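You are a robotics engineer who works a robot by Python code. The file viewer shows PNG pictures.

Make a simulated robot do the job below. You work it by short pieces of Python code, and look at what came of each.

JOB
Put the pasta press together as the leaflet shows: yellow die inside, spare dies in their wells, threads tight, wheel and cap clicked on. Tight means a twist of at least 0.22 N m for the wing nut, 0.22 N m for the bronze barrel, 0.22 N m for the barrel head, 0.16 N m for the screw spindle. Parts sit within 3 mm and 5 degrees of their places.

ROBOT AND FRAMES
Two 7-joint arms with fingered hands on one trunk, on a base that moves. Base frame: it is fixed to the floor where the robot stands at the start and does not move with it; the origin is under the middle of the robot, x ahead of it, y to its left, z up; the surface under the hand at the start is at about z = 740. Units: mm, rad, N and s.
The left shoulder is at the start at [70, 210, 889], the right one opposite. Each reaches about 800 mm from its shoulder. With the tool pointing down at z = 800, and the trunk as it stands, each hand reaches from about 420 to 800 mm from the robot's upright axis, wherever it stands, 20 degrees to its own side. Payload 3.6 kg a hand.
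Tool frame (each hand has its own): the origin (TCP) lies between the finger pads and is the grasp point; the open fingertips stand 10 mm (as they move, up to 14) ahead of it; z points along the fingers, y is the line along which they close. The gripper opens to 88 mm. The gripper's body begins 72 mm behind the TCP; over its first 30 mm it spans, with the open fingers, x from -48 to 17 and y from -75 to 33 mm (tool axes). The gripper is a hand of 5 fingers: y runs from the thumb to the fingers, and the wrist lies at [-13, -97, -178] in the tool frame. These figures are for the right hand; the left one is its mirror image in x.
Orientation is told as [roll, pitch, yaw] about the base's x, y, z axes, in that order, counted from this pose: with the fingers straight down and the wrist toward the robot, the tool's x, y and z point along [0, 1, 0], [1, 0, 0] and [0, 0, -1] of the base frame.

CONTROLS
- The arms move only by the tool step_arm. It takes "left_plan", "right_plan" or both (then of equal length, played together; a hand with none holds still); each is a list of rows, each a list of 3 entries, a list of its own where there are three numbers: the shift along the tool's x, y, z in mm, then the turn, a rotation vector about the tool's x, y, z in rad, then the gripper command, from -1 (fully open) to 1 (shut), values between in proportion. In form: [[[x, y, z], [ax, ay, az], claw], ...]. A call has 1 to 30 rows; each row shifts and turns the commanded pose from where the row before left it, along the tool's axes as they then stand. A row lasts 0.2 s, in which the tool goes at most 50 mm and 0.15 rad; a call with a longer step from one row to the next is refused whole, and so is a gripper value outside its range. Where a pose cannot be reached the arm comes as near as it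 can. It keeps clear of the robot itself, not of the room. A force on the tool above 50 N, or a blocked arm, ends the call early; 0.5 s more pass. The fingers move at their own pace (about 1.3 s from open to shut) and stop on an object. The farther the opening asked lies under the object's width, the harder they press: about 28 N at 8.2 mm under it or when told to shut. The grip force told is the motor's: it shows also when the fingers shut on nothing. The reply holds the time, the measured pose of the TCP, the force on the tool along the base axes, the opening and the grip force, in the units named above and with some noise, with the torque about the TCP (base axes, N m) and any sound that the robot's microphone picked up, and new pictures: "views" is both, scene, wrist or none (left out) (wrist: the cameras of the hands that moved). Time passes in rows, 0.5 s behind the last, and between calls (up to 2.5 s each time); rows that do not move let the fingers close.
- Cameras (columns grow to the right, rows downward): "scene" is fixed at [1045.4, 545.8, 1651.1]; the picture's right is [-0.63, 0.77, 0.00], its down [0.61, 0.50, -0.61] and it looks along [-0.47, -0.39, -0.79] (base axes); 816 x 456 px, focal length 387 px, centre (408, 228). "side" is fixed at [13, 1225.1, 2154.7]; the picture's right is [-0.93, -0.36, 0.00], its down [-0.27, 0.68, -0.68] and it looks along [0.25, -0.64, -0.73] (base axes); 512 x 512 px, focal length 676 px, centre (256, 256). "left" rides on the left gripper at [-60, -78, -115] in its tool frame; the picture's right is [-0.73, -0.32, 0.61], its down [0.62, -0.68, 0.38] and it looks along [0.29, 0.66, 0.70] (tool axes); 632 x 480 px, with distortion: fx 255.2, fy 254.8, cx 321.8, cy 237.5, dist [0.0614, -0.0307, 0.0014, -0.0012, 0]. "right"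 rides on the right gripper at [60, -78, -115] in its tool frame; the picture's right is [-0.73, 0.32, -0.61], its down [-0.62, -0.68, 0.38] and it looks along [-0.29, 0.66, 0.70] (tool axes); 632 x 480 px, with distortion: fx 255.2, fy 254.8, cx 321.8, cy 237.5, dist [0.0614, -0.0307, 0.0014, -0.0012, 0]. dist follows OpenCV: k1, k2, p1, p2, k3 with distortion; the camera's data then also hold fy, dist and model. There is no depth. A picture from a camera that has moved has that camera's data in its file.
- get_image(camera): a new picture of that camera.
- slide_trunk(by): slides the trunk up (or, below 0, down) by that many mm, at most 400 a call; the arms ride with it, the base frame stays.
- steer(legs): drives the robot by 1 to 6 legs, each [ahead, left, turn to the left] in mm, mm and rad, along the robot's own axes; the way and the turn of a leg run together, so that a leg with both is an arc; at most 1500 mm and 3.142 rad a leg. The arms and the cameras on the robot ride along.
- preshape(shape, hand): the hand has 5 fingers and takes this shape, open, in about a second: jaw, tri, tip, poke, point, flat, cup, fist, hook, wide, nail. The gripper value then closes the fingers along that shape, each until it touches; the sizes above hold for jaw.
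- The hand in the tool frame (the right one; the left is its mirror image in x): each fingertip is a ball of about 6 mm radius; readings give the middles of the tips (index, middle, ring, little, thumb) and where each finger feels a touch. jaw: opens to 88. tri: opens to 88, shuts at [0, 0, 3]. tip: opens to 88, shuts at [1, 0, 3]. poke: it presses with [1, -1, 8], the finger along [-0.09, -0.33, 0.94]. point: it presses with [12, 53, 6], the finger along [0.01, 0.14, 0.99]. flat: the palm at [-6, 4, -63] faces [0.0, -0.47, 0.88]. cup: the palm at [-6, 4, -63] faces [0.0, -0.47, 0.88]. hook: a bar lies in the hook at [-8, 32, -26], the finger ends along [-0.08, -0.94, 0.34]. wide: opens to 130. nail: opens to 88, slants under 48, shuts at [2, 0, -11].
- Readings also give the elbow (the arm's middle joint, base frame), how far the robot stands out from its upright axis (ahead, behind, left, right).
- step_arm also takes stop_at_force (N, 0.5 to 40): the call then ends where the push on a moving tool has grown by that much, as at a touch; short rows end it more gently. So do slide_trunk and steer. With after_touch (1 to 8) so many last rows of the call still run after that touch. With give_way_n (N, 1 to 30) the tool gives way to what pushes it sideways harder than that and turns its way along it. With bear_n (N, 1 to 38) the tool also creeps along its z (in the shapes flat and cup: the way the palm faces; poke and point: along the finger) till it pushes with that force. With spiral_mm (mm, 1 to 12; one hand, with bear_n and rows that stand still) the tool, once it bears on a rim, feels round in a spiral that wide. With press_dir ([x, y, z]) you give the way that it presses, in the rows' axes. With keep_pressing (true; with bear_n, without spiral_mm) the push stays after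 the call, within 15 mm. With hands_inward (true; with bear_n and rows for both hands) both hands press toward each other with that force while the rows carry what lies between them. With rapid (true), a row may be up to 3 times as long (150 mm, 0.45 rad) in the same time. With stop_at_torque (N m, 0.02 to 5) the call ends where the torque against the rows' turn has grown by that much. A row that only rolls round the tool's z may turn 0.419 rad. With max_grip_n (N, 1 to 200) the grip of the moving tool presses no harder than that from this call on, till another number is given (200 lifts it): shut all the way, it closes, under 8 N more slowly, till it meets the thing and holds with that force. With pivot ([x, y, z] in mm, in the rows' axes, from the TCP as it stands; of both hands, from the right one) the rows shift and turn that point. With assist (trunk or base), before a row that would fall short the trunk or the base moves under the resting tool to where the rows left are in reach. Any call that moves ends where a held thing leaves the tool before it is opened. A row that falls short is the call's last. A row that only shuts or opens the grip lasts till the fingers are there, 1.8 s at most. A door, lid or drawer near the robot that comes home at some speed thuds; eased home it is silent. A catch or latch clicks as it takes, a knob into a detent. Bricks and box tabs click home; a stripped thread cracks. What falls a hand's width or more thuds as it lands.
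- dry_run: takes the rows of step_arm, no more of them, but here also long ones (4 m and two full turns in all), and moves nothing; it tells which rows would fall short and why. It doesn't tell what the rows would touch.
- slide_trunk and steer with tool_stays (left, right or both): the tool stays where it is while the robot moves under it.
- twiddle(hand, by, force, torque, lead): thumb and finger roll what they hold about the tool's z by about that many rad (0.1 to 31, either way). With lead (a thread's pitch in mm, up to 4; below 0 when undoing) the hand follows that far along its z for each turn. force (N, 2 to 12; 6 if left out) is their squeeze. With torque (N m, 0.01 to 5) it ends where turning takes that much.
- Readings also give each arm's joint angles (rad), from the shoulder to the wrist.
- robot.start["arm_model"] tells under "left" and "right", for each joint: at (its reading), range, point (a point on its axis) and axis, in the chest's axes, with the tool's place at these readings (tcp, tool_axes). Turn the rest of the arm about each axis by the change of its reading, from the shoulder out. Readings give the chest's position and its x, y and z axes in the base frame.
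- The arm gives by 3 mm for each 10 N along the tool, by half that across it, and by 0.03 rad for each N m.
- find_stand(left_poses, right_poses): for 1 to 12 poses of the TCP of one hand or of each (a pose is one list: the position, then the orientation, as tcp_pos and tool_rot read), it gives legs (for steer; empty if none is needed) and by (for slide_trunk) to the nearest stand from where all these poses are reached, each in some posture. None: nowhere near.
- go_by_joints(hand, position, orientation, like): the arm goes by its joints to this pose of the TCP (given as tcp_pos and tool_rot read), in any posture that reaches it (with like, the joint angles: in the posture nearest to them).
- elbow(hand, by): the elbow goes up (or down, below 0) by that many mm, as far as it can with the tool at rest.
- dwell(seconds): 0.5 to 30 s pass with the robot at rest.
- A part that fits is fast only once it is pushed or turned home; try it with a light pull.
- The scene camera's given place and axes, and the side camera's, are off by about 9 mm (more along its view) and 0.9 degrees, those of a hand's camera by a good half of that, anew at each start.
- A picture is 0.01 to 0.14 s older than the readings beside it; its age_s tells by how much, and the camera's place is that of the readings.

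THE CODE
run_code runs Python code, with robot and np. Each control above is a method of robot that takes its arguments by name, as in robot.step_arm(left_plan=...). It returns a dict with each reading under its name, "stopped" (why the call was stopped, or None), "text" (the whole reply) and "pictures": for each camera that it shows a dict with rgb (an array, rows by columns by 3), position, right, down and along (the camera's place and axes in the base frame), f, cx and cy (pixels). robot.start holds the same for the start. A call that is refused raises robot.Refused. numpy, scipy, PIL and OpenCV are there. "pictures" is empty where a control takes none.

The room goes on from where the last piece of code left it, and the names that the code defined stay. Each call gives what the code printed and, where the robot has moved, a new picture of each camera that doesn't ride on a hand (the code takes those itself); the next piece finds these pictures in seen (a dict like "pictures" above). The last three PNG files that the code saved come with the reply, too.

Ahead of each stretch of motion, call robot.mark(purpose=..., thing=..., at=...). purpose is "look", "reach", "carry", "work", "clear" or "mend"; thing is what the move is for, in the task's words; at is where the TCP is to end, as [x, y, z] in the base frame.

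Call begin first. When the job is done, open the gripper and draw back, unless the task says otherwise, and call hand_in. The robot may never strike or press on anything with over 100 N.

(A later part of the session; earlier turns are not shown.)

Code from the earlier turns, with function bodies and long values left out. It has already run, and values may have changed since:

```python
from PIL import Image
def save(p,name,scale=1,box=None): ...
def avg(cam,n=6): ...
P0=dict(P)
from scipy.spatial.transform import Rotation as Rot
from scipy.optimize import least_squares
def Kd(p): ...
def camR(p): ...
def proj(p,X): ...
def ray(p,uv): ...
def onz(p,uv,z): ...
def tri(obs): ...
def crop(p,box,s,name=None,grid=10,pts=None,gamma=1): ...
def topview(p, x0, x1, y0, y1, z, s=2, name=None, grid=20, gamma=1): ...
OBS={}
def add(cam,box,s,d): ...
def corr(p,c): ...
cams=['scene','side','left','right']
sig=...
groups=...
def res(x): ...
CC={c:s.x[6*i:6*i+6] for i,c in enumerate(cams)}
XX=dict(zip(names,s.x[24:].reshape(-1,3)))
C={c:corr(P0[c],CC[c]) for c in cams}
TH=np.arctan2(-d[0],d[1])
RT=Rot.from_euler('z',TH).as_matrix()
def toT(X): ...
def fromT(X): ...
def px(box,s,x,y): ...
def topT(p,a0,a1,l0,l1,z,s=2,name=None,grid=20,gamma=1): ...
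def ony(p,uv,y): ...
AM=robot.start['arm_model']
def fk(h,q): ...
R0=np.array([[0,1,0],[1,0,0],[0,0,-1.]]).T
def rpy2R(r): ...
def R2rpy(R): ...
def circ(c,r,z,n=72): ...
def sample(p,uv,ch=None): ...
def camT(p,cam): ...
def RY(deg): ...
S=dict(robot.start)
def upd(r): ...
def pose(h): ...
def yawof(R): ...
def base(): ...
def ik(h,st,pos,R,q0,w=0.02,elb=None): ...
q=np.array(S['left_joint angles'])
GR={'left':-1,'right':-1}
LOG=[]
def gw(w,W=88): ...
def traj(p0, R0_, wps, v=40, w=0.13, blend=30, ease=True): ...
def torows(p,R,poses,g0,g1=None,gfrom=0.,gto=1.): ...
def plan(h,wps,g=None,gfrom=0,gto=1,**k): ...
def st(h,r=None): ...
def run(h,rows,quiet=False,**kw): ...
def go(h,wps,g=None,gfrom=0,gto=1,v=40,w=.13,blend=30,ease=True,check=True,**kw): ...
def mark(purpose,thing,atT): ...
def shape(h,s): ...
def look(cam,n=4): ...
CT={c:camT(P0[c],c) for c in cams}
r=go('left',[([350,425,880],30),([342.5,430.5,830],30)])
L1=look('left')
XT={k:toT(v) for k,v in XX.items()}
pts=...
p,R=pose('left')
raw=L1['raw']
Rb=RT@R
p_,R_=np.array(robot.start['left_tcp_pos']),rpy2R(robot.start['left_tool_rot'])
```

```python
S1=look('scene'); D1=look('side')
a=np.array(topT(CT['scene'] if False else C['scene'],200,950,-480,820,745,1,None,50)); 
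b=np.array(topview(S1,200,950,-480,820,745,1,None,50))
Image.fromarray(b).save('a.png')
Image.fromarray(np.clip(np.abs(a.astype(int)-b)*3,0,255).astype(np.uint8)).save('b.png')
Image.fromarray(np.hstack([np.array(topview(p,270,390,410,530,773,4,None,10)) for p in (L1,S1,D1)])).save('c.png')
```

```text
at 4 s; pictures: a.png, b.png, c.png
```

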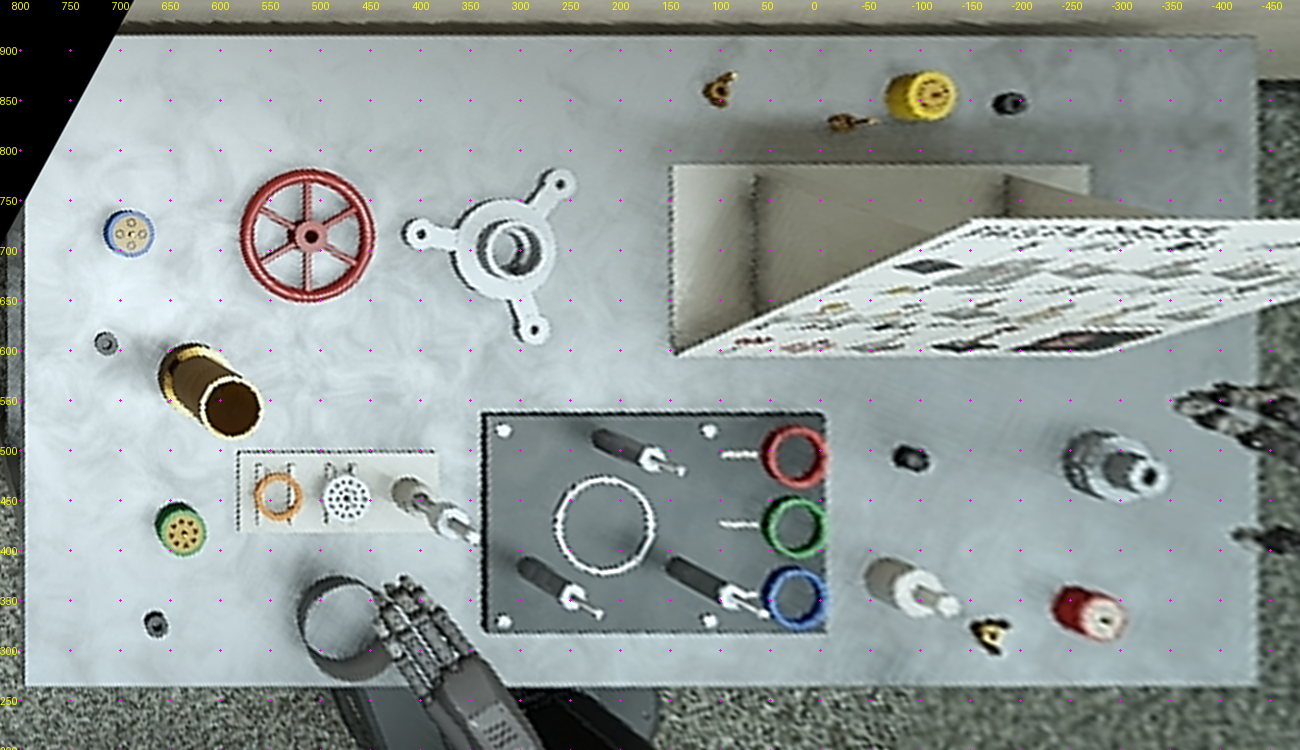

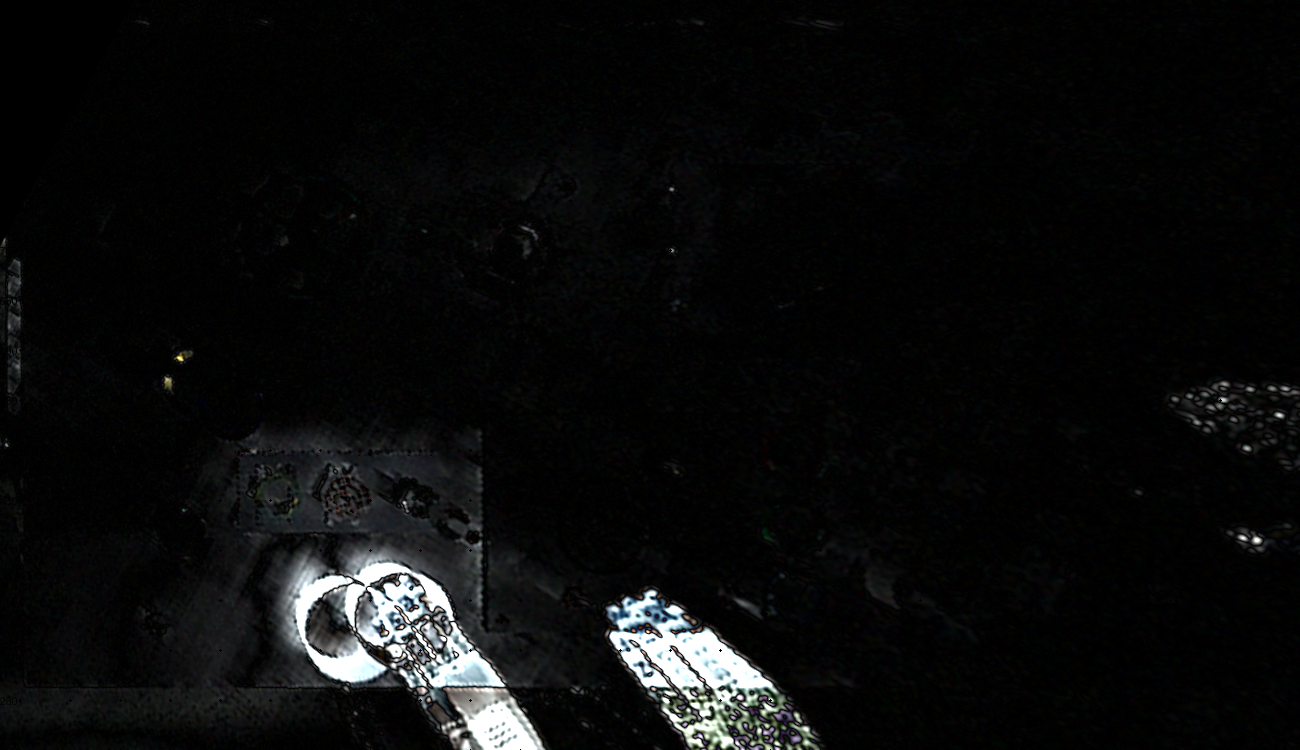

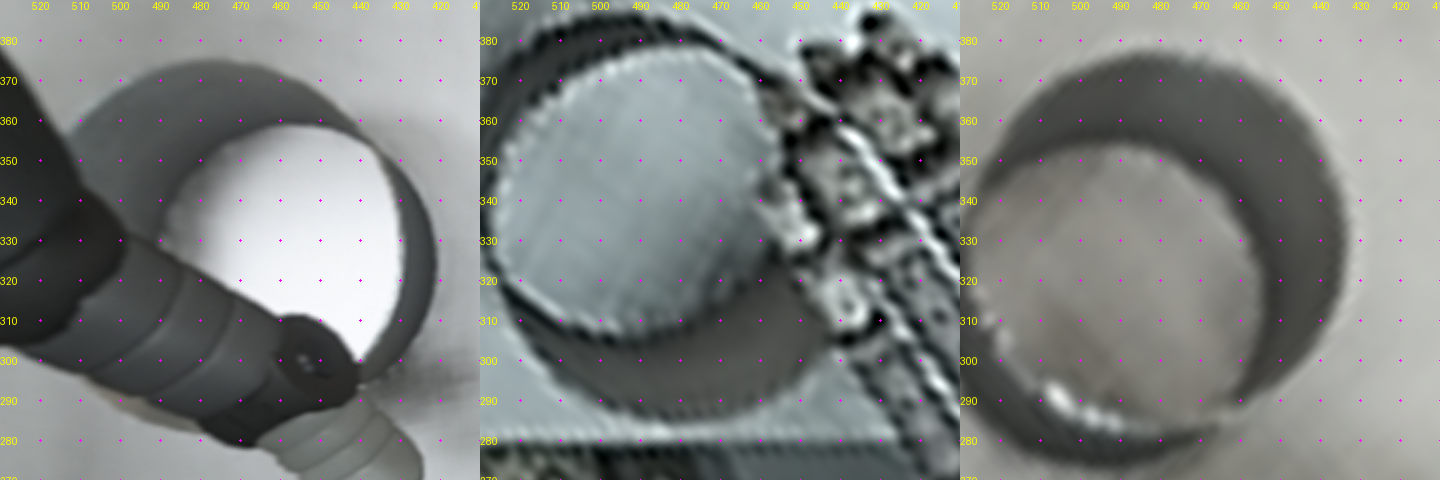

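```python
IM={'scene':CT['scene'],'side':CT['side'],'left':CT['left'],'right':CT['right'],'L1':L1}
add('L1',(180,10),3,dict(bFL=(983,195),bNL=(1221,929),cFL=(916,208),cNL=(1137,1016),hub=(441,152),sp1=(104,953)))
add('L1',(260,70),6,dict(spin=(462,130),sieve=(428,742),gask=(195,857),kFR=(1043,403),kNR=(1102,845),kNL=(85,1080)))
def rawT(p):
    q=dict(p)
    for k in ['position','right','down','along']: q[k]=toT(p['raw'][k])
    return q
def recal(p):
    q=corr(rawT(p),CC[p['cam']]+p.get('own',0)); 
    for k in ['position','right','down','along']: p[k]=q[k]
    return p
from scipy.sparse import lil_matrix
EXTRA=[]
def BA(show=True):
    global XT
    names=[k for k in OBS if len(OBS[k])>1]; ims=[k for k in IM if IM[k]['cam'] in('left','right')]
    X0=np.array([XT[k] if k in XT else tri([(IM[c],uv) for c,uv in OBS[k].items()])[0] for k in names])
    RAW={k:rawT(IM[k]) for k in IM}; n0=24+6*len(ims)
    per={k:[n for n in names if k in OBS[n]] for k in IM}; idx={n:i for i,n in enumerate(names)}
    UV={k:np.array([OBS[n][k] for n in per[k]]) for k in IM}
    def res(x):
        X=x[n0:].reshape(-1,3); r=[]
        for k in IM:
            if not per[k]: continue
            ci=cams.index(IM[k]['cam']); c=x[6*ci:6*ci+6]
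            if k in ims: j=ims.index(k); c=c+x[24+6*j:30+6*j]
            sg=.4 if k in cams else .8
            r.append(((proj(corr(RAW[k],c),X[[idx[n] for n in per[k]]])-UV[k])/sg).ravel())
        for i,c in enumerate(cams): r.append(x[6*i:6*i+6]/sig[c])
        r.append((x[24:n0].reshape(-1,6)/[.5,.5,.5,.0015,.0015,.0015]).ravel())
        for g in groups:
            z=np.array([X[idx[k]][2] for k in g if k in idx]); r.append((z-z.mean())/.4)
        r.append([(X[idx['TNL']][2]-740)/3])
        for k,ax,val,sg in EXTRA: r.append([(X[idx[k]][ax]-val)/sg])
        return np.concatenate(r)
    x0=np.r_[np.concatenate([CC[c] for c in cams]),np.concatenate([IM[k].get('own',np.zeros(6)) for k in ims]),X0.ravel()]
    s=least_squares(res,x0,loss='soft_l1',x_scale=np.r_[np.tile([1,1,1,.002,.002,.002],4+len(ims)),np.ones(X0.size)],max_nfev=25)
    for i,c in enumerate(cams): CC[c]=s.x[6*i:6*i+6]; print(c,CC[c][:3],np.degrees(CC[c][3:]))
    for j,k in enumerate(ims): IM[k]['own']=s.x[24+6*j:30+6*j]; print(' own',k,IM[k]['own'][:3],np.degrees(IM[k]['own'][3:]))
    for p in list(IM.values())+LOG: recal(p)
    old=XT; XT=dict(zip(names,s.x[n0:].reshape(-1,3)))
    if show:
        for k in names:
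            e=max(np.abs(proj(IM[c],XT[k])[0]-uv).max() for c,uv in OBS[k].items()); print(k,XT[k].round(1),round(e,1),end=' | ')
BA()
Image.fromarray(np.vstack([np.hstack([np.array(topview(p,270,390,420,540,z,4,None,10)) for p in (L1,S1,D1)]) for z in (773,741)])).save('c.png')
```

```text
scene [-8.68  4.26 -7.97] [-0.95 -0.42 -0.8 ]
side [-2.48 -5.02  6.74] [ 0.38  0.39 -0.07]
left [0.62 1.6  2.48] [-0.66  0.12 -0.46]
right [ 5.02  0.09 -6.14] [-0.18  0.19 -0.28]
 own left [ 0.22  0.21 -0.07] [-0.03  0.01 -0.02]
 own right [ 0.07  0.   -0.05] [-0.01  0.01 -0.01]
 own L1 [-0.2  -0.17  0.11] [0.02 0.   0.  ]
bFL [523.6 321.1 753.7] 0.2 | bNL [333.3 320.7 753.8] 0.4 | bFR [523.6 116.  753.7] 0.1 | cFL [536.9 335.1 747.8] 0.4 | cNL [319.6 334.  747.7] 0.4 | cFR [537.7  -1.9 747.7] 0.2 | cNR [320.8  -3.1 747.7] 0.3 | tF [514.2 221.1 845. ] 1.5 | tL [386.2 294.8 845.1] 0.3 | fF [513.9 220.8 813. ] 0.7 | fL [386.2 294.5 813.1] 0.2 | sN [622.5 288.7 750.2] 0.2 | sR [767.6 262.8 750.2] 0.1 | sL [717.3 401.8 750.2] 0.2 | sieve [458.4 481.3 764.4] 0.7 | spin [458.9 413.2 855.9] 1.1 | kFR [497.4 381.6 745.6] 1.3 | kFL [497.9 581.3 745.6] 0.1 | kNL [419.  580.8 745.6] 0.5 | rR [497.7  33.9 759.4] 0.5 | rG [429.1  34.  759.4] 0.0 | rB [359.4  33.7 759.5] 0.2 | LL [596.4 142.5 743.6] 0.2 | gask [458.4 545.9 757.4] 0.5 | kNR [419.  381.2 745.6] 0.6 | hub [715.6 515.4 760.7] 0.3 | UL [ 747.   142.9 1002.2] 0.4 | LR [ 596.4 -276.3  743.7] 0.2 | cap [492.2 -92.1 750.2] 0.3 | UR [ 747.5 -278.5 1002.2] 0.0 | head [ 486.7 -284.4  780.2] 0.0 | pist [370.1 -74.  796.1] 0.0 | dR [ 342.1 -262.   764.5] 0.2 | dG [424.  641.4 764.5] 0.1 | sp1 [325.6 663.8 750.8] 0.3 | sp2 [607.1 714.9 750.8] 0.0 | dB [718.1 693.9 764.6] 0.1 | barrel [572.2 626.3 858.6] 0.1 | TNL [259.5 794.5 738.7] 0.5 |
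at 4 s; pictures: c.png
```

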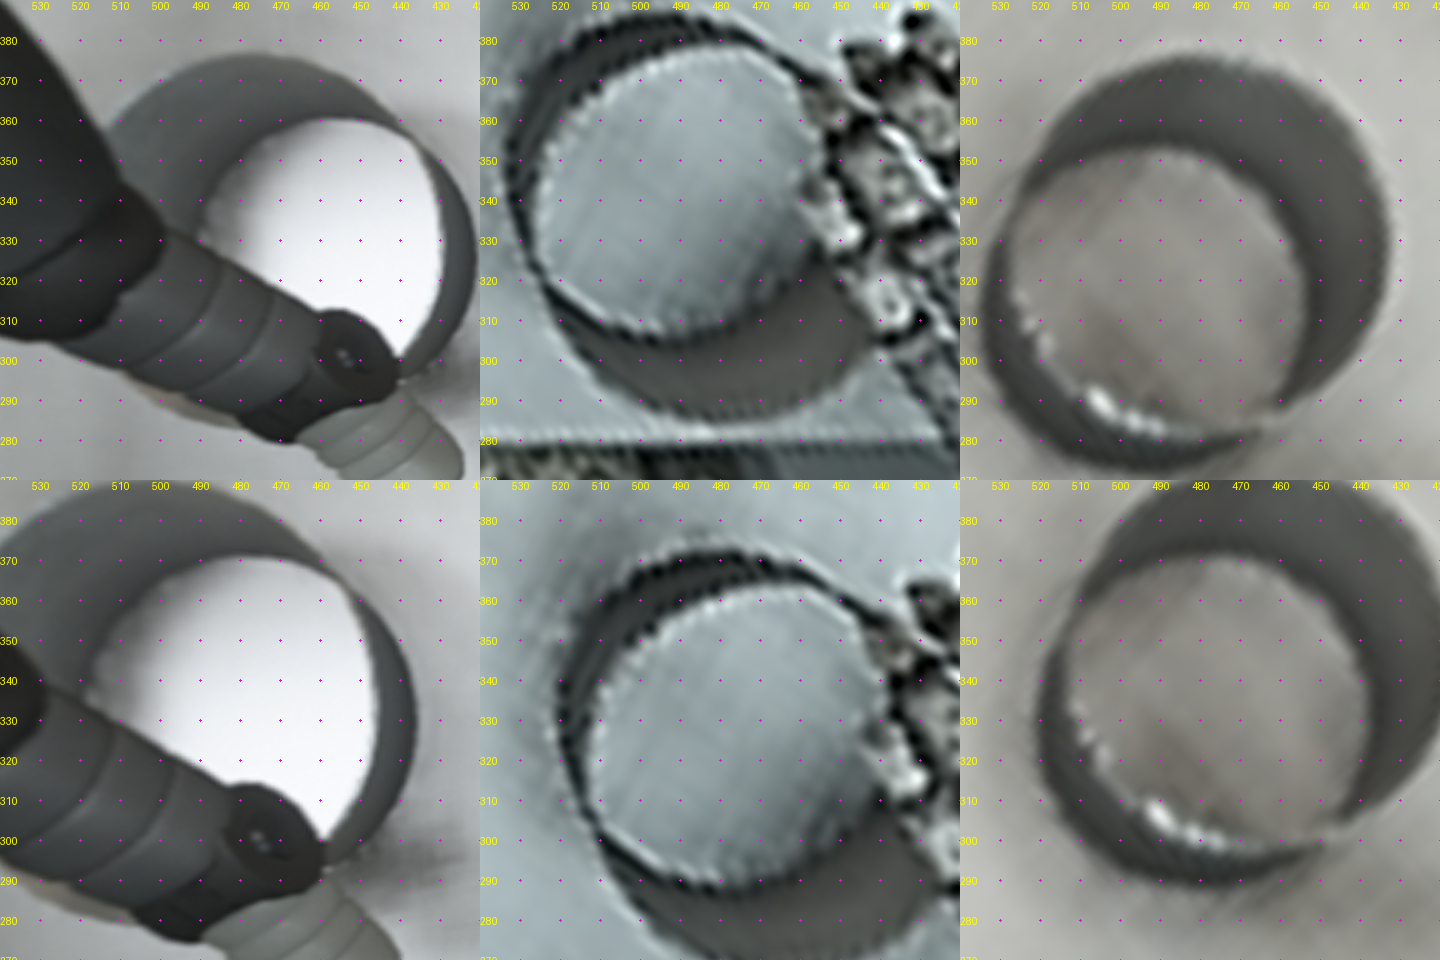

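```python
mark('reach','catch dish',[330.3,478.5,759])
r=go('left',[([330.3,478.5,815],30),([330.3,478.5,759],30)],g=gw(118,130),v=25,blend=15)
p=look('left',2); save(p,'a.png',1.5)
```

```text
left: p=[330.5 477.5 759.2] yaw=30.0 tilt=[ 0.1 -0.2] w=117.0 gf=0.2 F=[-0.8 -0.2  0. ] T=[-0.04 -0.01  0.03] elb=[-43. 522. 940.] q=[2.314, 1.332, -2.225, 2.152, 1.204, -1.166, 1.031]
   >> None ["left joints allow a turn about the tool's z of: [1.92, -0.873]"]
at 6 s; pictures: scene, side, a.png
```

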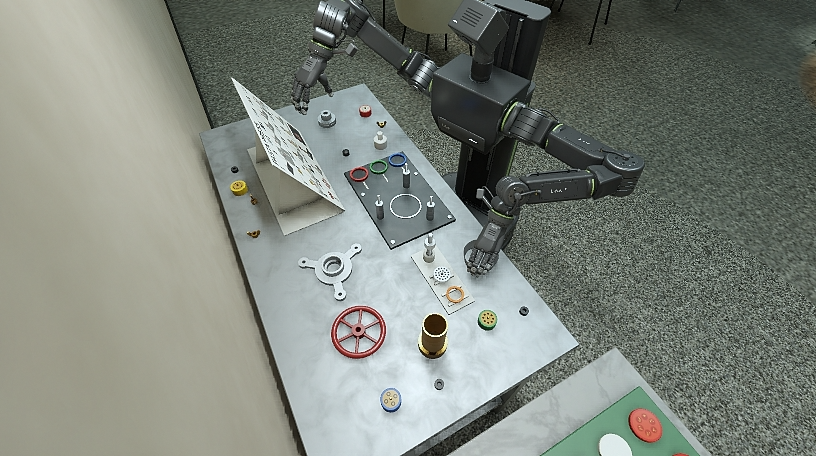

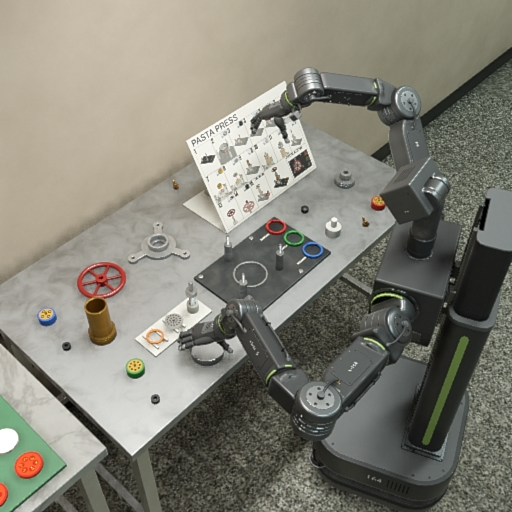

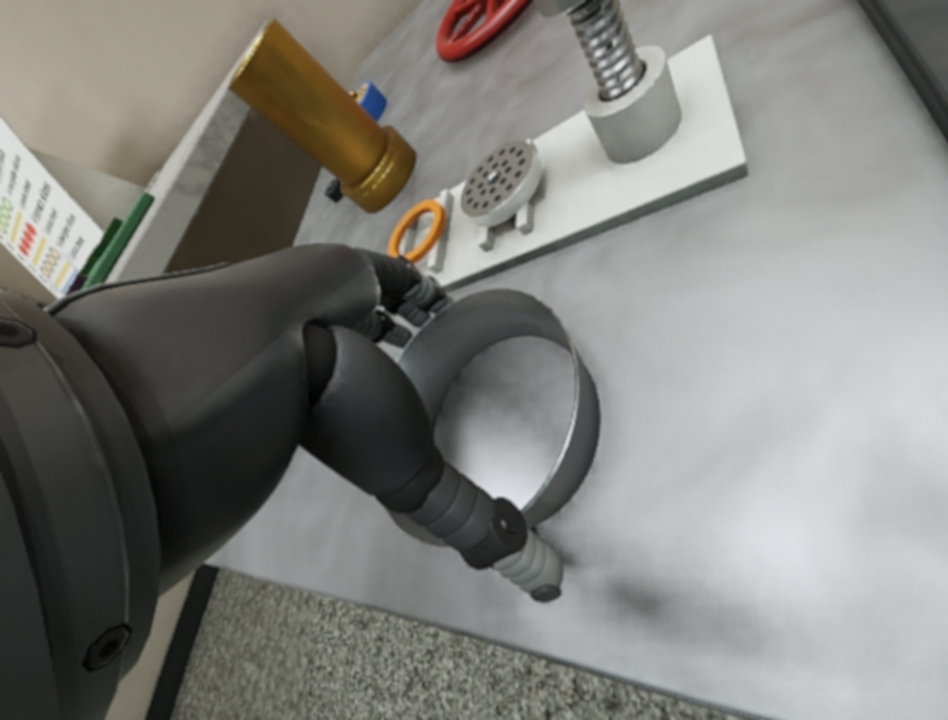

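```python
def grip(h,g,n=None,still=1,**kw):
    if n is not None: kw['max_grip_n']=n
    r=run(h,[[[0,0,0],[0,0,0],float(g)]]*still,**kw); print('   tips',S[h+'_fingertips']); return r
r=grip('left',gw(76,130),12)
print([l for l in r['text'].split('\n') if l.startswith('left')])
CEN=np.array([428.8,220.8])
if 80<S['left_gripper_width']<98:
    mark('carry','catch dish',[*CEN,768])
    r=go('left',[([330.3,478.5,890],30),([330,380,895],30),([*CEN,890],30),([*CEN,850],30)],v=35,blend=35)
    print(S['left_fingertips'])
L2=look('left'); save(L2,'a.png',2)
```

```text
left: p=[329.8 477.1 759.9] yaw=29.8 tilt=[ 0.4 -0.2] w=90.3 gf=11.6 F=[-0.3 -0.8  5.2] T=[-0.04 -0.04 -0.03] elb=[-45. 524. 941.] q=[2.318, 1.335, -2.224, 2.155, 1.204, -1.166, 1.03]
   >> None ['left_mean force: [0.05, -0.04, 1.67]', 'left_touch: [[-5.0, 45.8, -11.6], -, -, -, [-0.2, -48.9, -11.6]]', "left joints allow a turn about the tool's z of: [1.92, -0.873]"]
   tips [[-5.7, 54.9, -0.6], [8.6, 49.0, 1.7], [22.9, 46.2, 0.1], [36.4, 44.8, -15.3], [-0.8, -54.4, -1.0]]
['left_tcp_pos: [481.6, 323.2, 759.9]', 'left_tool_rot: [-0.006, -0.004, 0.146]', 'left_wrist_force: [-0.6, -0.6, 5.2]', 'left_mean force: [0.05, -0.04, 1.67]', 'left_ft_torque: [-0.05, -0.02, -0.03]', 'left_gripper_width: 90.3', 'left_grasp_force: 11.6', 'left_shape: wide', 'left_fingertips: [[-5.7, 54.9, -0.6], [8.6, 49.0, 1.7], [22.9, 46.2, 0.1], [36.4, 44.8, -15.3], [-0.8, -54.4, -1.0]]', 'left_touch: [[-5.0, 45.8, -11.6], -, -, -, [-0.2, -48.9, -11.6]]', 'left_joint angles: [2.318, 1.335, -2.224, 2.155, 1.204, -1.166, 1.03]', 'left_elbow: [150.1, 504.2, 940.9]', "left joints allow a turn about the tool's z of: [1.92, -0.873]"]
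left: p=[430.4 221.  848.8] yaw=30.4 tilt=[-0.2  0. ] w=90.7 gf=12.2 F=[ 0.7  0.8 -1.5] T=[ 0.01 -0.01 -0.01] elb=[ 137.  379. 1109.] q=[2.461, 0.386, -2.098, 1.972, 1.623, -1.182, 1.635]
   >> None ['left_touch: [[-3.6, 45.8, 2.7], [9.0, 45.9, 0.3], [20.9, 42.6, -1.9], -, [0.7, -46.9, -11.0]]', "left joints allow a turn about the tool's z of: [2.269, -1.047]"]
[[-5.0, 49.5, 1.6], [9.0, 48.4, 3.1], [23.2, 46.7, 2.1], [36.4, 44.8, -15.3], [-0.1, -52.1, 0.4]]
at 11 s; pictures: scene, side, a.png
```

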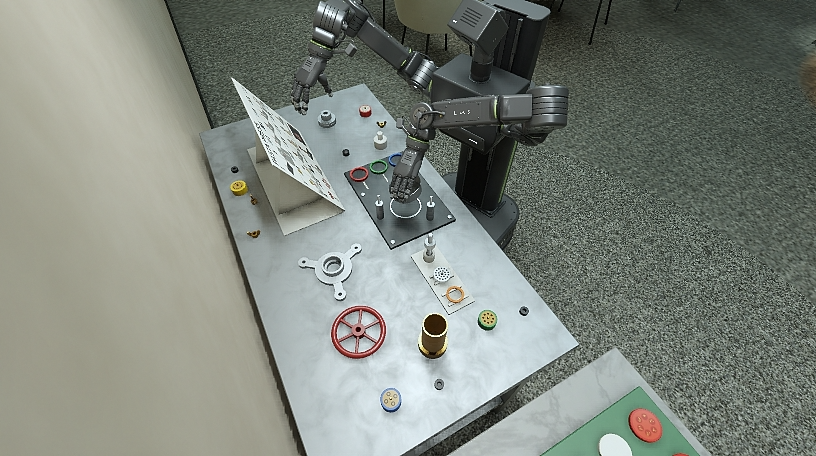

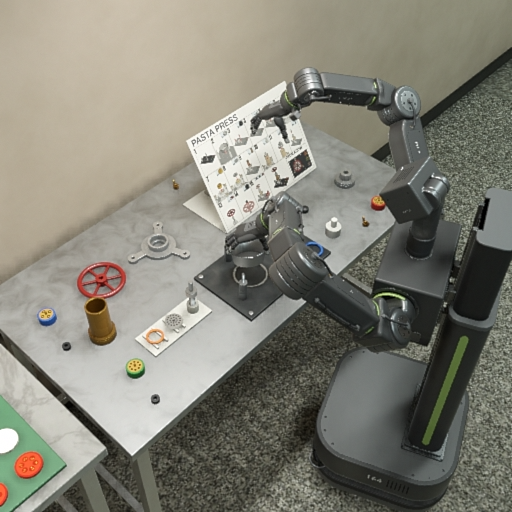

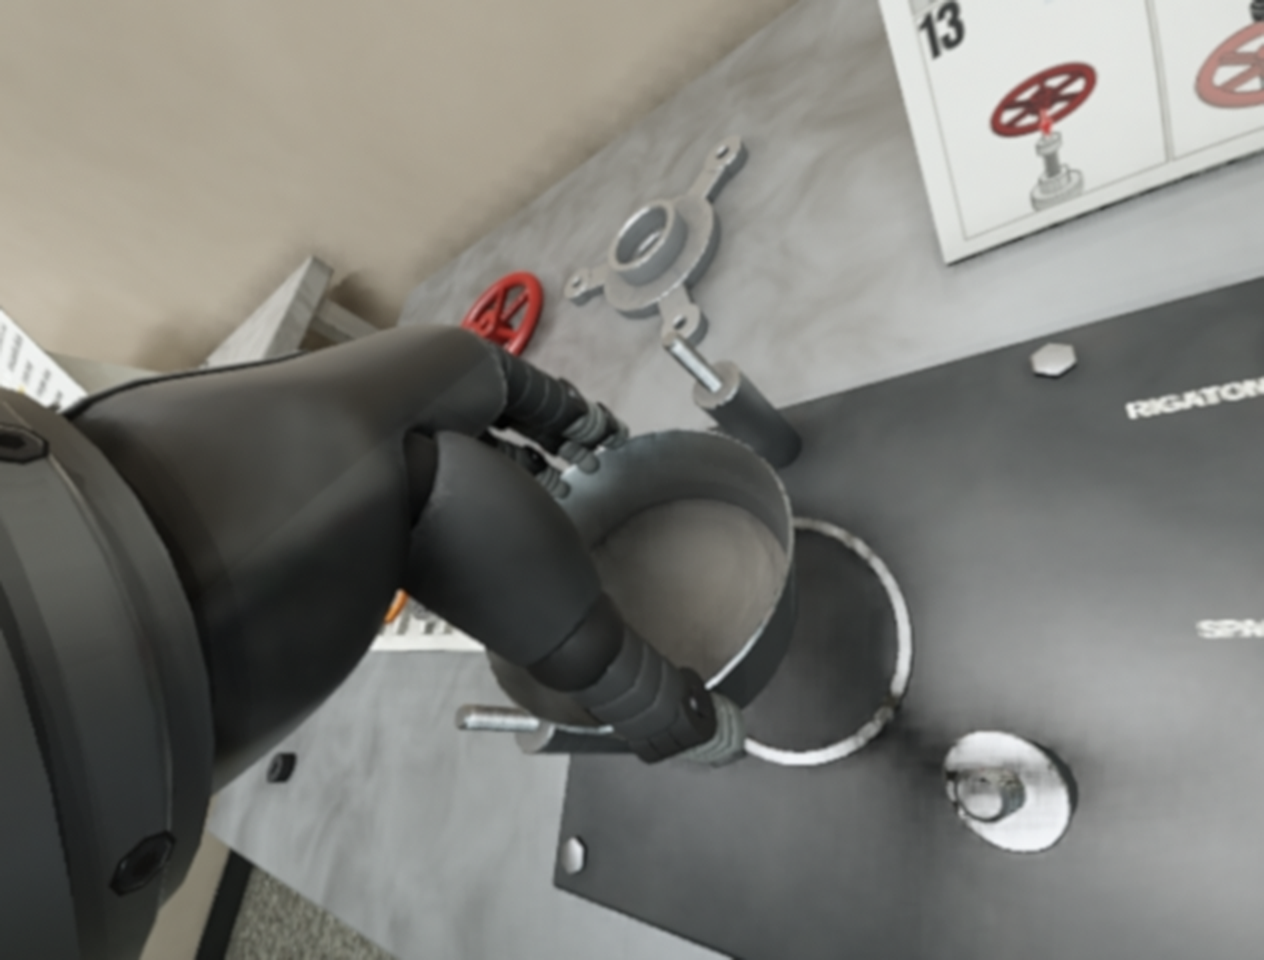

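```python
crop(L2,(220,150,470,400),5,'a.png',10,proj(L2,circ(CEN,49,748,36)))
crop(L2,(270,40,560,450),3,'b.png',20)
crop(L2,(440,340,560,450),8,'c.png',10)
```

```text
at 11 s; pictures: a.png, b.png, c.png
```

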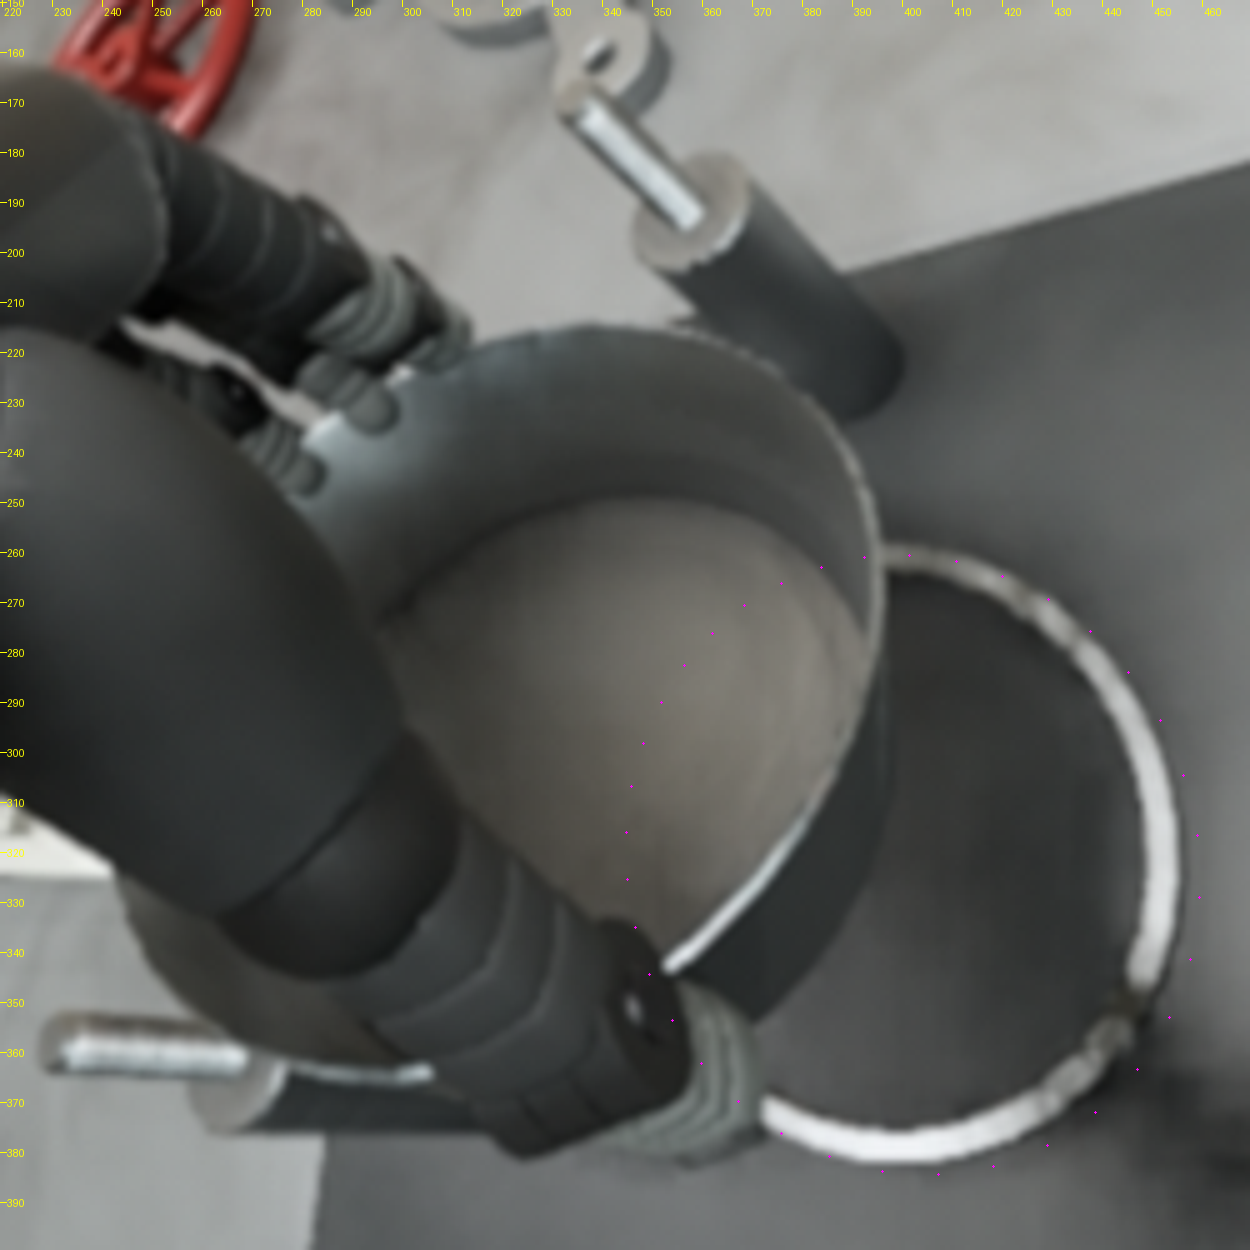

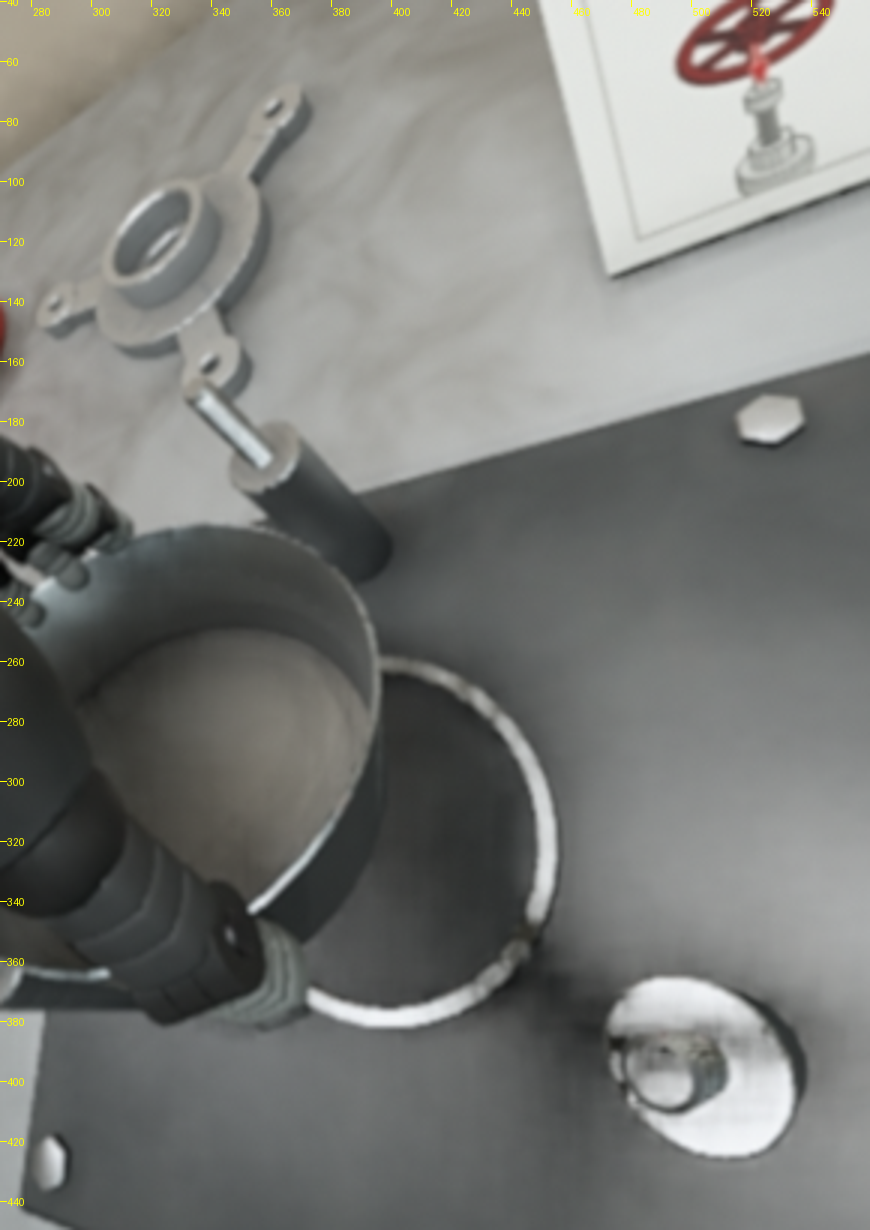

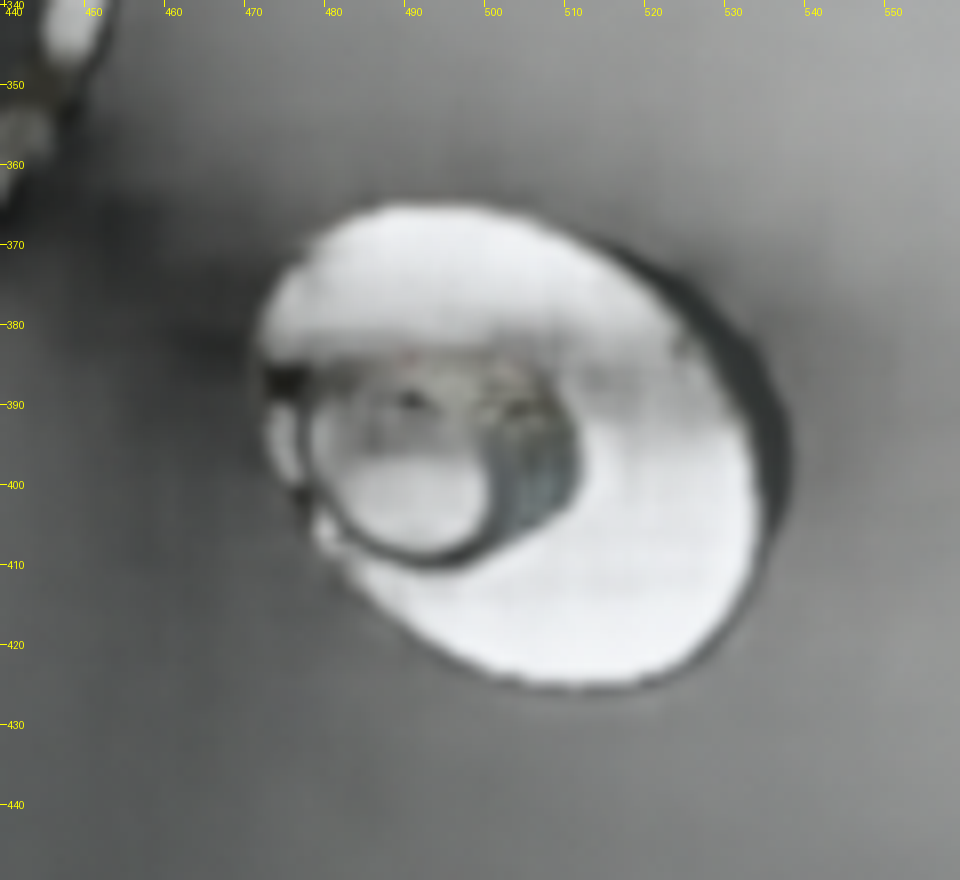

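```python
IM['L2']=L2
add('L2',(220,150),5,dict(tF=(575,95),fF=(690,212),tL=(57,1042)))
add('L2',(270,40),3,dict(sN=(208,362),sR=(277,106),sL=(56,305),bFR=(771,416),bNL=(48,1162),LL=(610,274),cNL=(22,1207)))
add('L2',(440,340),8,dict(tR=(400,462),fR=(508,445)))
groups[2]=['tF','tL','tR'];groups[3]=['fF','fL','fR']
BA()
def PX(box,s,l): return np.array([px(box,s,x,y) for x,y in l])
def fitcirc(sets,c0,tilt=True,prior=None,free_r=False):
    # sets: (picture,uv,radius,height along the axis); returns centre, axis
    def f(x):
        n=np.array([x[3],x[4],1.]); n/=np.linalg.norm(n); r=[]
        for j,(p,uv,rad,hh) in enumerate(sets):
            c=x[:3]+n*hh; v=ray(p,uv); t=((c-p['position'])@n)/(v@n); X=p['position']+v*t[:,None]
            r.append(np.linalg.norm(X-c,axis=1)-rad-(x[5+j] if free_r else 0))
        r.append(x[3:5]*(2 if tilt else 1000))
        if prior is not None: r.append([(x[2]-c0[2])/prior*.3])
        r.append(x[5:]*.01)
        return np.concatenate(r)
    s=least_squares(f,np.r_[c0,0,0,np.zeros(len(sets))],loss='soft_l1',f_scale=.5)
    print('centre',s.x[:3].round(2),'tilt deg',np.degrees(s.x[3:5]).round(1),'dr',s.x[5:].round(2),'rms',np.sqrt(np.mean(s.fun**2)).round(2))
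    return s.x[:3],np.array([s.x[3],s.x[4],1])/np.linalg.norm([s.x[3],s.x[4],1])
b=(220,150)
rim=PX(b,5,[(480,342),(600,324),(700,338),(800,390),(850,460),(878,580),(865,700),(810,810),(740,905),(672,965),(420,1073),(300,1068),(200,1020),(130,920)])
bot=PX(b,5,[(385,620),(450,560),(550,510),(650,498),(750,515),(830,570),(862,630)])
print()
c,n=fitcirc([(L2,rim,46,32),(L2,bot,41,1.5)],[430,221,830])
print(pose('left')[0], c-pose('left')[0])
ring=PX(b,5,[(900,557),(1000,585),(1090,660),(1145,760),(1162,870),(1140,980),(1070,1085),(980,1135),(890,1148),(780,1115)])
fitcirc([(L2,ring,47,0)],[430,221,749],tilt=False,prior=.3,free_r=True)
print(np.mean([XT[k] for k in ('tF','tL','tR')],0),np.mean([XT[k] for k in ('fF','fL','fR')],0))
```

```text
scene [-6.96  4.21 -7.25] [-0.92 -0.53 -0.82]
side [-1.57 -3.92  8.53] [ 0.45  0.35 -0.13]
left [1.05 1.81 2.51] [-0.64  0.08 -0.58]
right [ 5.72 -0.5  -6.41] [-0.12  0.22 -0.39]
 own left [ 0.03  0.08 -0.28] [-0.02  0.   -0.01]
 own right [ 0.07 -0.01 -0.05] [-0.01  0.01 -0.01]
 own L1 [-0.2  -0.62 -0.07] [ 0.04  0.   -0.01]
 own L2 [0.2  0.49 0.48] [-0.03 -0.    0.  ]
bFL [523.6 320.9 754.9] 0.4 | bNL [333.8 320.3 754.9] 0.3 | bFR [524.3 115.7 755. ] 1.0 | cFL [536.9 334.9 748.9] 0.4 | cNL [320.1 333.6 748.9] 0.6 | cFR [538.5  -2.  748.9] 0.2 | cNR [321.8  -3.3 748.9] 0.3 | tF [514.6 221.  845.7] 1.5 | tL [386.5 294.4 845.6] 0.4 | tR [387.1 146.8 845.6] 0.2 | fF [514.2 220.7 813.7] 0.6 | fL [386.6 294.1 813.8] 0.2 | fR [386.6 146.2 813.8] 0.2 | sN [622.7 288.6 751.2] 0.8 | sR [767.9 262.8 751.2] 0.9 | sL [717.2 401.7 751.1] 0.6 | sieve [458.5 480.7 765.1] 0.7 | spin [459.  412.8 856.4] 1.1 | kFR [497.6 381.3 746.2] 1.3 | kFL [497.8 580.6 746.2] 0.1 | kNL [419.  580.  746.2] 0.4 | rR [498.4  33.7 760.4] 0.4 | rG [429.9  33.8 760.4] 0.1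 | rB [360.3  33.4 760.4] 0.1 | LL [597.  142.5 744.2] 0.3 | gask [458.4 545.3 758. ] 0.5 | kNR [419.3 380.7 746.2] 0.5 | hub [715.3 515.2 761.7] 0.3 | UL [ 747.1  143.4 1003.2] 0.4 | LR [ 598.  -276.8  744.3] 0.2 | cap [493.3 -92.3 751.2] 0.3 | UR [ 748.3 -278.  1003.3] 0.1 | head [ 487.9 -284.3  781.5] 0.0 | pist [371.1 -74.1 797.1] 0.0 | dR [ 343.5 -262.6  765.2] 0.2 | dG [423.9 640.6 765.1] 0.1 | sp1 [325.7 662.7 751.2] 0.4 | sp2 [606.7 714.3 751.2] 0.1 | dB [717.6 693.5 765.2] 0.1 | barrel [571.8 625.9 859.2] 0.1 | TNL [259.5 793.3 738.8] 0.5 | 
centre [424.74 227.1  826.74] tilt deg [ 16. -10.] dr [0. 0.] rms 0.31
[430.38 220.95 848.8 ] [ -5.64   6.15 -22.06]
centre [429.86 223.09 749.  ] tilt deg [-0.  0.] dr [0.14] rms 0.15
[429.42 220.73 845.64] [429.14 220.35 813.74]
at 11 s; pictures: none, as the robot has not moved
```

```python
def ridge(p,c,r,z,dr=6,n=48,thr=25):
    out=[]
    for t in np.linspace(0,2*np.pi,n,endpoint=False):
        rr=np.linspace(r-dr,r+dr,41); X=np.stack([c[0]+rr*np.cos(t),c[1]+rr*np.sin(t),np.full(41,z)],1); uv=proj(p,X)
        if uv.min()<1 or uv[:,0].max()>p['rgb'].shape[1]-2 or uv[:,1].max()>p['rgb'].shape[0]-2: continue
        g=sample(p,uv).mean(1); bg=max(g[:3].mean(),g[-3:].mean())
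        if g.max()-bg>thr:
            w=np.clip(g-(bg+g.max())/2,0,None); out.append((uv*w[:,None]).sum(0)/w.sum())
    return np.array(out)
CEN=np.array([429.3,220.5])
sets=[(p,ridge(p,CEN,48,750),48,0) for p in (IM['left'],S1,D1)]+[(L2,ring,48,0)]
print([len(s[1]) for s in sets])
fitcirc(sets,[*CEN,750],tilt=False,free_r=True)
for s_ in sets: fitcirc([s_],[*CEN,749],tilt=False,prior=.1,free_r=True)
Image.fromarray(np.hstack([np.array(topview(p,370,490,160,280,749,4,None,10)) for p in (L2,S1,D1)])).save('c.png')
```

```text
[29, 36, 20, 10]
centre [429.06 220.39 754.46] tilt deg [ 0. -0.] dr [-1.81 -1.95 -1.62 -2.23] rms 0.69
centre [430.05 219.54 749.  ] tilt deg [ 0. -0.] dr [-1.28] rms 0.1
centre [426.83 215.98 749.  ] tilt deg [ 0. -0.] dr [-1.75] rms 0.34
centre [430.91 218.94 749.  ] tilt deg [-0.  0.] dr [-0.11] rms 0.66
centre [429.86 223.09 749.  ] tilt deg [-0.  0.] dr [-0.86] rms 0.15
at 11 s; pictures: c.png
```

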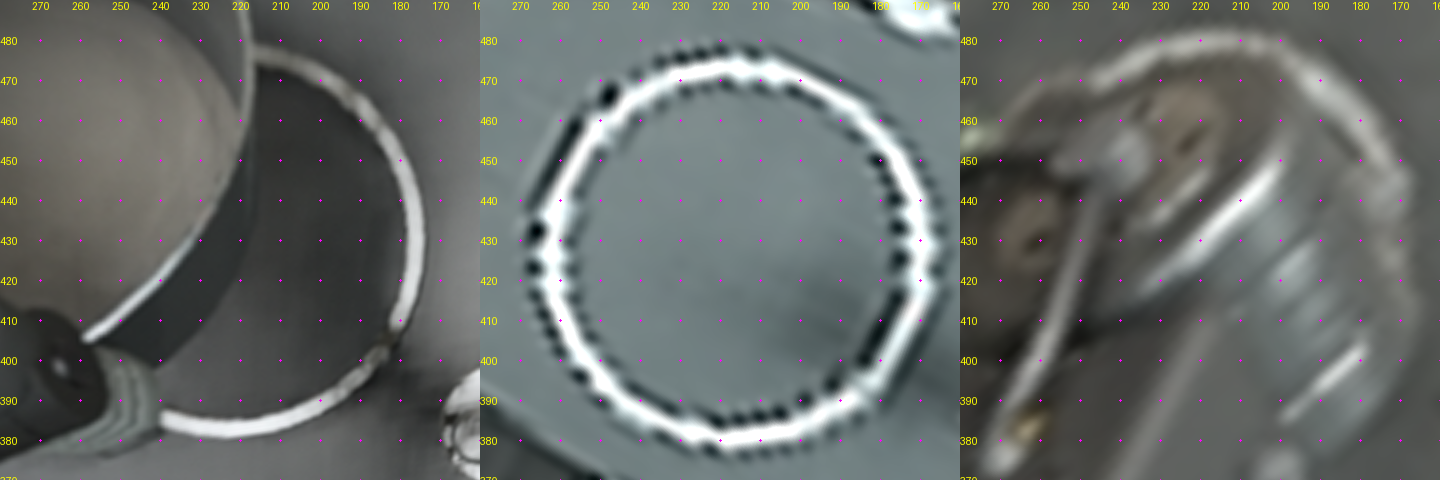

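```python
def align(n,to=np.array([0,0,1.])):
    ax=np.cross(n,to); s=np.linalg.norm(ax)
    return np.eye(3) if s<1e-9 else Rot.from_rotvec(ax/s*np.arctan2(s,n@to)).as_matrix()
def handpts(h,tips=None):
    m=1 if h=='right' else -1; tips=np.array(S[h+'_fingertips'] if tips is None else tips); out=[]
    for i,t in enumerate(tips):
        if i<4: kn=np.array([m*[8,-8,-24,-38][i],22,-72.]); mid=np.array([t[0]*.6+kn[0]*.4,max(t[1],22)+3,t[2]*.55+kn[2]*.45])
        else: kn=np.array([m*0,-48,-80.]); mid=np.array([t[0],min(t[1],-20)*.6-20,-35])
        for s in np.linspace(0,1,6):
            out.append([*(t+(mid-t)*s),6+2.5*s]); out.append([*(mid+(kn-mid)*s),8.5+(2 if i<4 else 9)*s])
    for x in (5,-15,-36):
        for y,z in [(20,-80),(-10,-90),(-40,-95),(-62,-95),(-10,-115),(-45,-125)]: out.append([m*x,y,z,12])
    out.append([m*60,-78,-115,18]); out.append([m*-13,-64,-134,42]); out.append([m*-13,-97,-178,48])
    return np.array(out)
POSTS={'F':np.array([514.3,220.8]),'L':np.array([386.5,294.2]),'R':np.array([386.8,146.5])}
def cyl_dist(X,c,r,z0,z1):
    d=np.linalg.norm(X[:,:2]-c,axis=1)-r; dz=np.maximum(X[:,2]-z1,z0-X[:,2])
    return np.where((d<0)&(dz<0),np.maximum(d,dz),np.hypot(np.maximum(d,0),np.maximum(dz,0)))
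def clear(h,p,R,obs,tips=None):
    H=handpts(h,tips); X=H[:,:3]@R.T+p
    return {k:round(float((cyl_dist(X,*o)-H[:,3]).min()),1) for k,o in obs.items()}
OB={}
for k,c_ in POSTS.items(): OB['post'+k]=(c_,12,749,814); OB['stud'+k]=(c_,4,814,846)
OB['plate']=(CEN,200,740,749)
p,R=pose('left'); cd_t=R.T@(c-p); nd_t=R.T@n
for dy in (-20,-10,0,10):
    Rn=Rot.from_euler('z',dy,degrees=True).as_matrix()@align(n)@R; pn=np.r_[CEN,749]-Rn@cd_t
    qq,e,pts,m=ik('left',base(),pn,Rn,np.array(S['left_joint angles']))
    print(dy,pn,clear('left',pn,Rn,OB),e,m.min())
```

```text
-20 [427.99 218.53 772.47] {'postF': 19.3, 'studF': 29.3, 'postL': 22.6, 'studL': 7.3, 'postR': 44.2, 'studR': 47.3, 'plate': 9.6} 0.003669932854014222 0.27230728664472137
-10 [428.35 218.33 772.47] {'postF': 21.9, 'studF': 34.0, 'postL': 22.3, 'studL': 12.2, 'postR': 35.1, 'studR': 36.5, 'plate': 9.6} 0.003884915918938569 0.25083776124642876
0 [428.74 218.2  772.47] {'postF': 27.1, 'studF': 40.0, 'postL': 17.4, 'studL': 14.7, 'postR': 26.6, 'studR': 28.6, 'plate': 9.6} 0.003923044416222062 0.2520396751035654
10 [429.15 218.14 772.47] {'postF': 33.9, 'studF': 47.2, 'postL': 13.5, 'studL': 13.6, 'postR': 19.5, 'studR': 24.9, 'plate': 9.6} 0.003896812168811515 0.19077882303053606
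at 11 s; pictures: none, as the robot has not moved
```

```python
def st(h,r=None):
    p,R=pose(h)
    print(f"{h}: p={p.round(1)} yaw={yawof(R):.1f} tilt={np.degrees(R[:2,2]).round(1)} w={S[h+'_gripper_width']} gf={S[h+'_grasp_force']} F={toT(S[h+'_wrist_force']).round(1)} T={toT(S[h+'_ft_torque']).round(3).tolist()} elb={toT(S[h+'_elbow']).round(0)} q={S[h+'_joint angles']}")
    if r is not None:
        std=('t:','left_','right_','trunk travel','robot x','stands out','chest ')
        ex=[l.replace(" joints allow a turn about the tool's z of",' zturn') for l in r['text'].split('\n') if not l.startswith(std) or (l.startswith(h) and any(k in l for k in('touch','feel','mean')))]
        if r['stopped'] or ex: print('   >>',r['stopped'],ex)
Rn=align(n)@R; pn=np.r_[CEN,749]-Rn@cd_t
r=go('left',[(pn+[0,0,45],Rn),(pn+[0,0,12],Rn)],v=20,w=.1,blend=15)
L3=look('left')
p,R=pose('left'); c2=p+R@cd_t
print(c2)
crop(L3,(220,180,470,420),5,'a.png',10,np.vstack([proj(L3,circ(c2,46,c2[2]+32,36)),proj(L3,circ(CEN,46.2,754.5,36))]))
```

```text
left: p=[430.  220.6 784.7] yaw=31.4 tilt=[14.8 -9.2] w=92.3 gf=11.5 F=[-0.4  0.6 -1.7] T=[-0.002, -0.022, -0.03] elb=[ 138.  417. 1072.] q=[2.346, 0.503, -2.199, 2.255, 1.051, -1.025, 2.19]
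   >> None ['left_touch: [[-4.4, 44.4, 3.8], [8.3, 44.7, 1.1], [20.9, 41.8, -1.4], -, [-0.1, -48.2, -12.2]]', 'left zturn: [3.316, -2.094]']
[430.44 222.98 761.24]
at 13 s; pictures: scene, side, a.png
```

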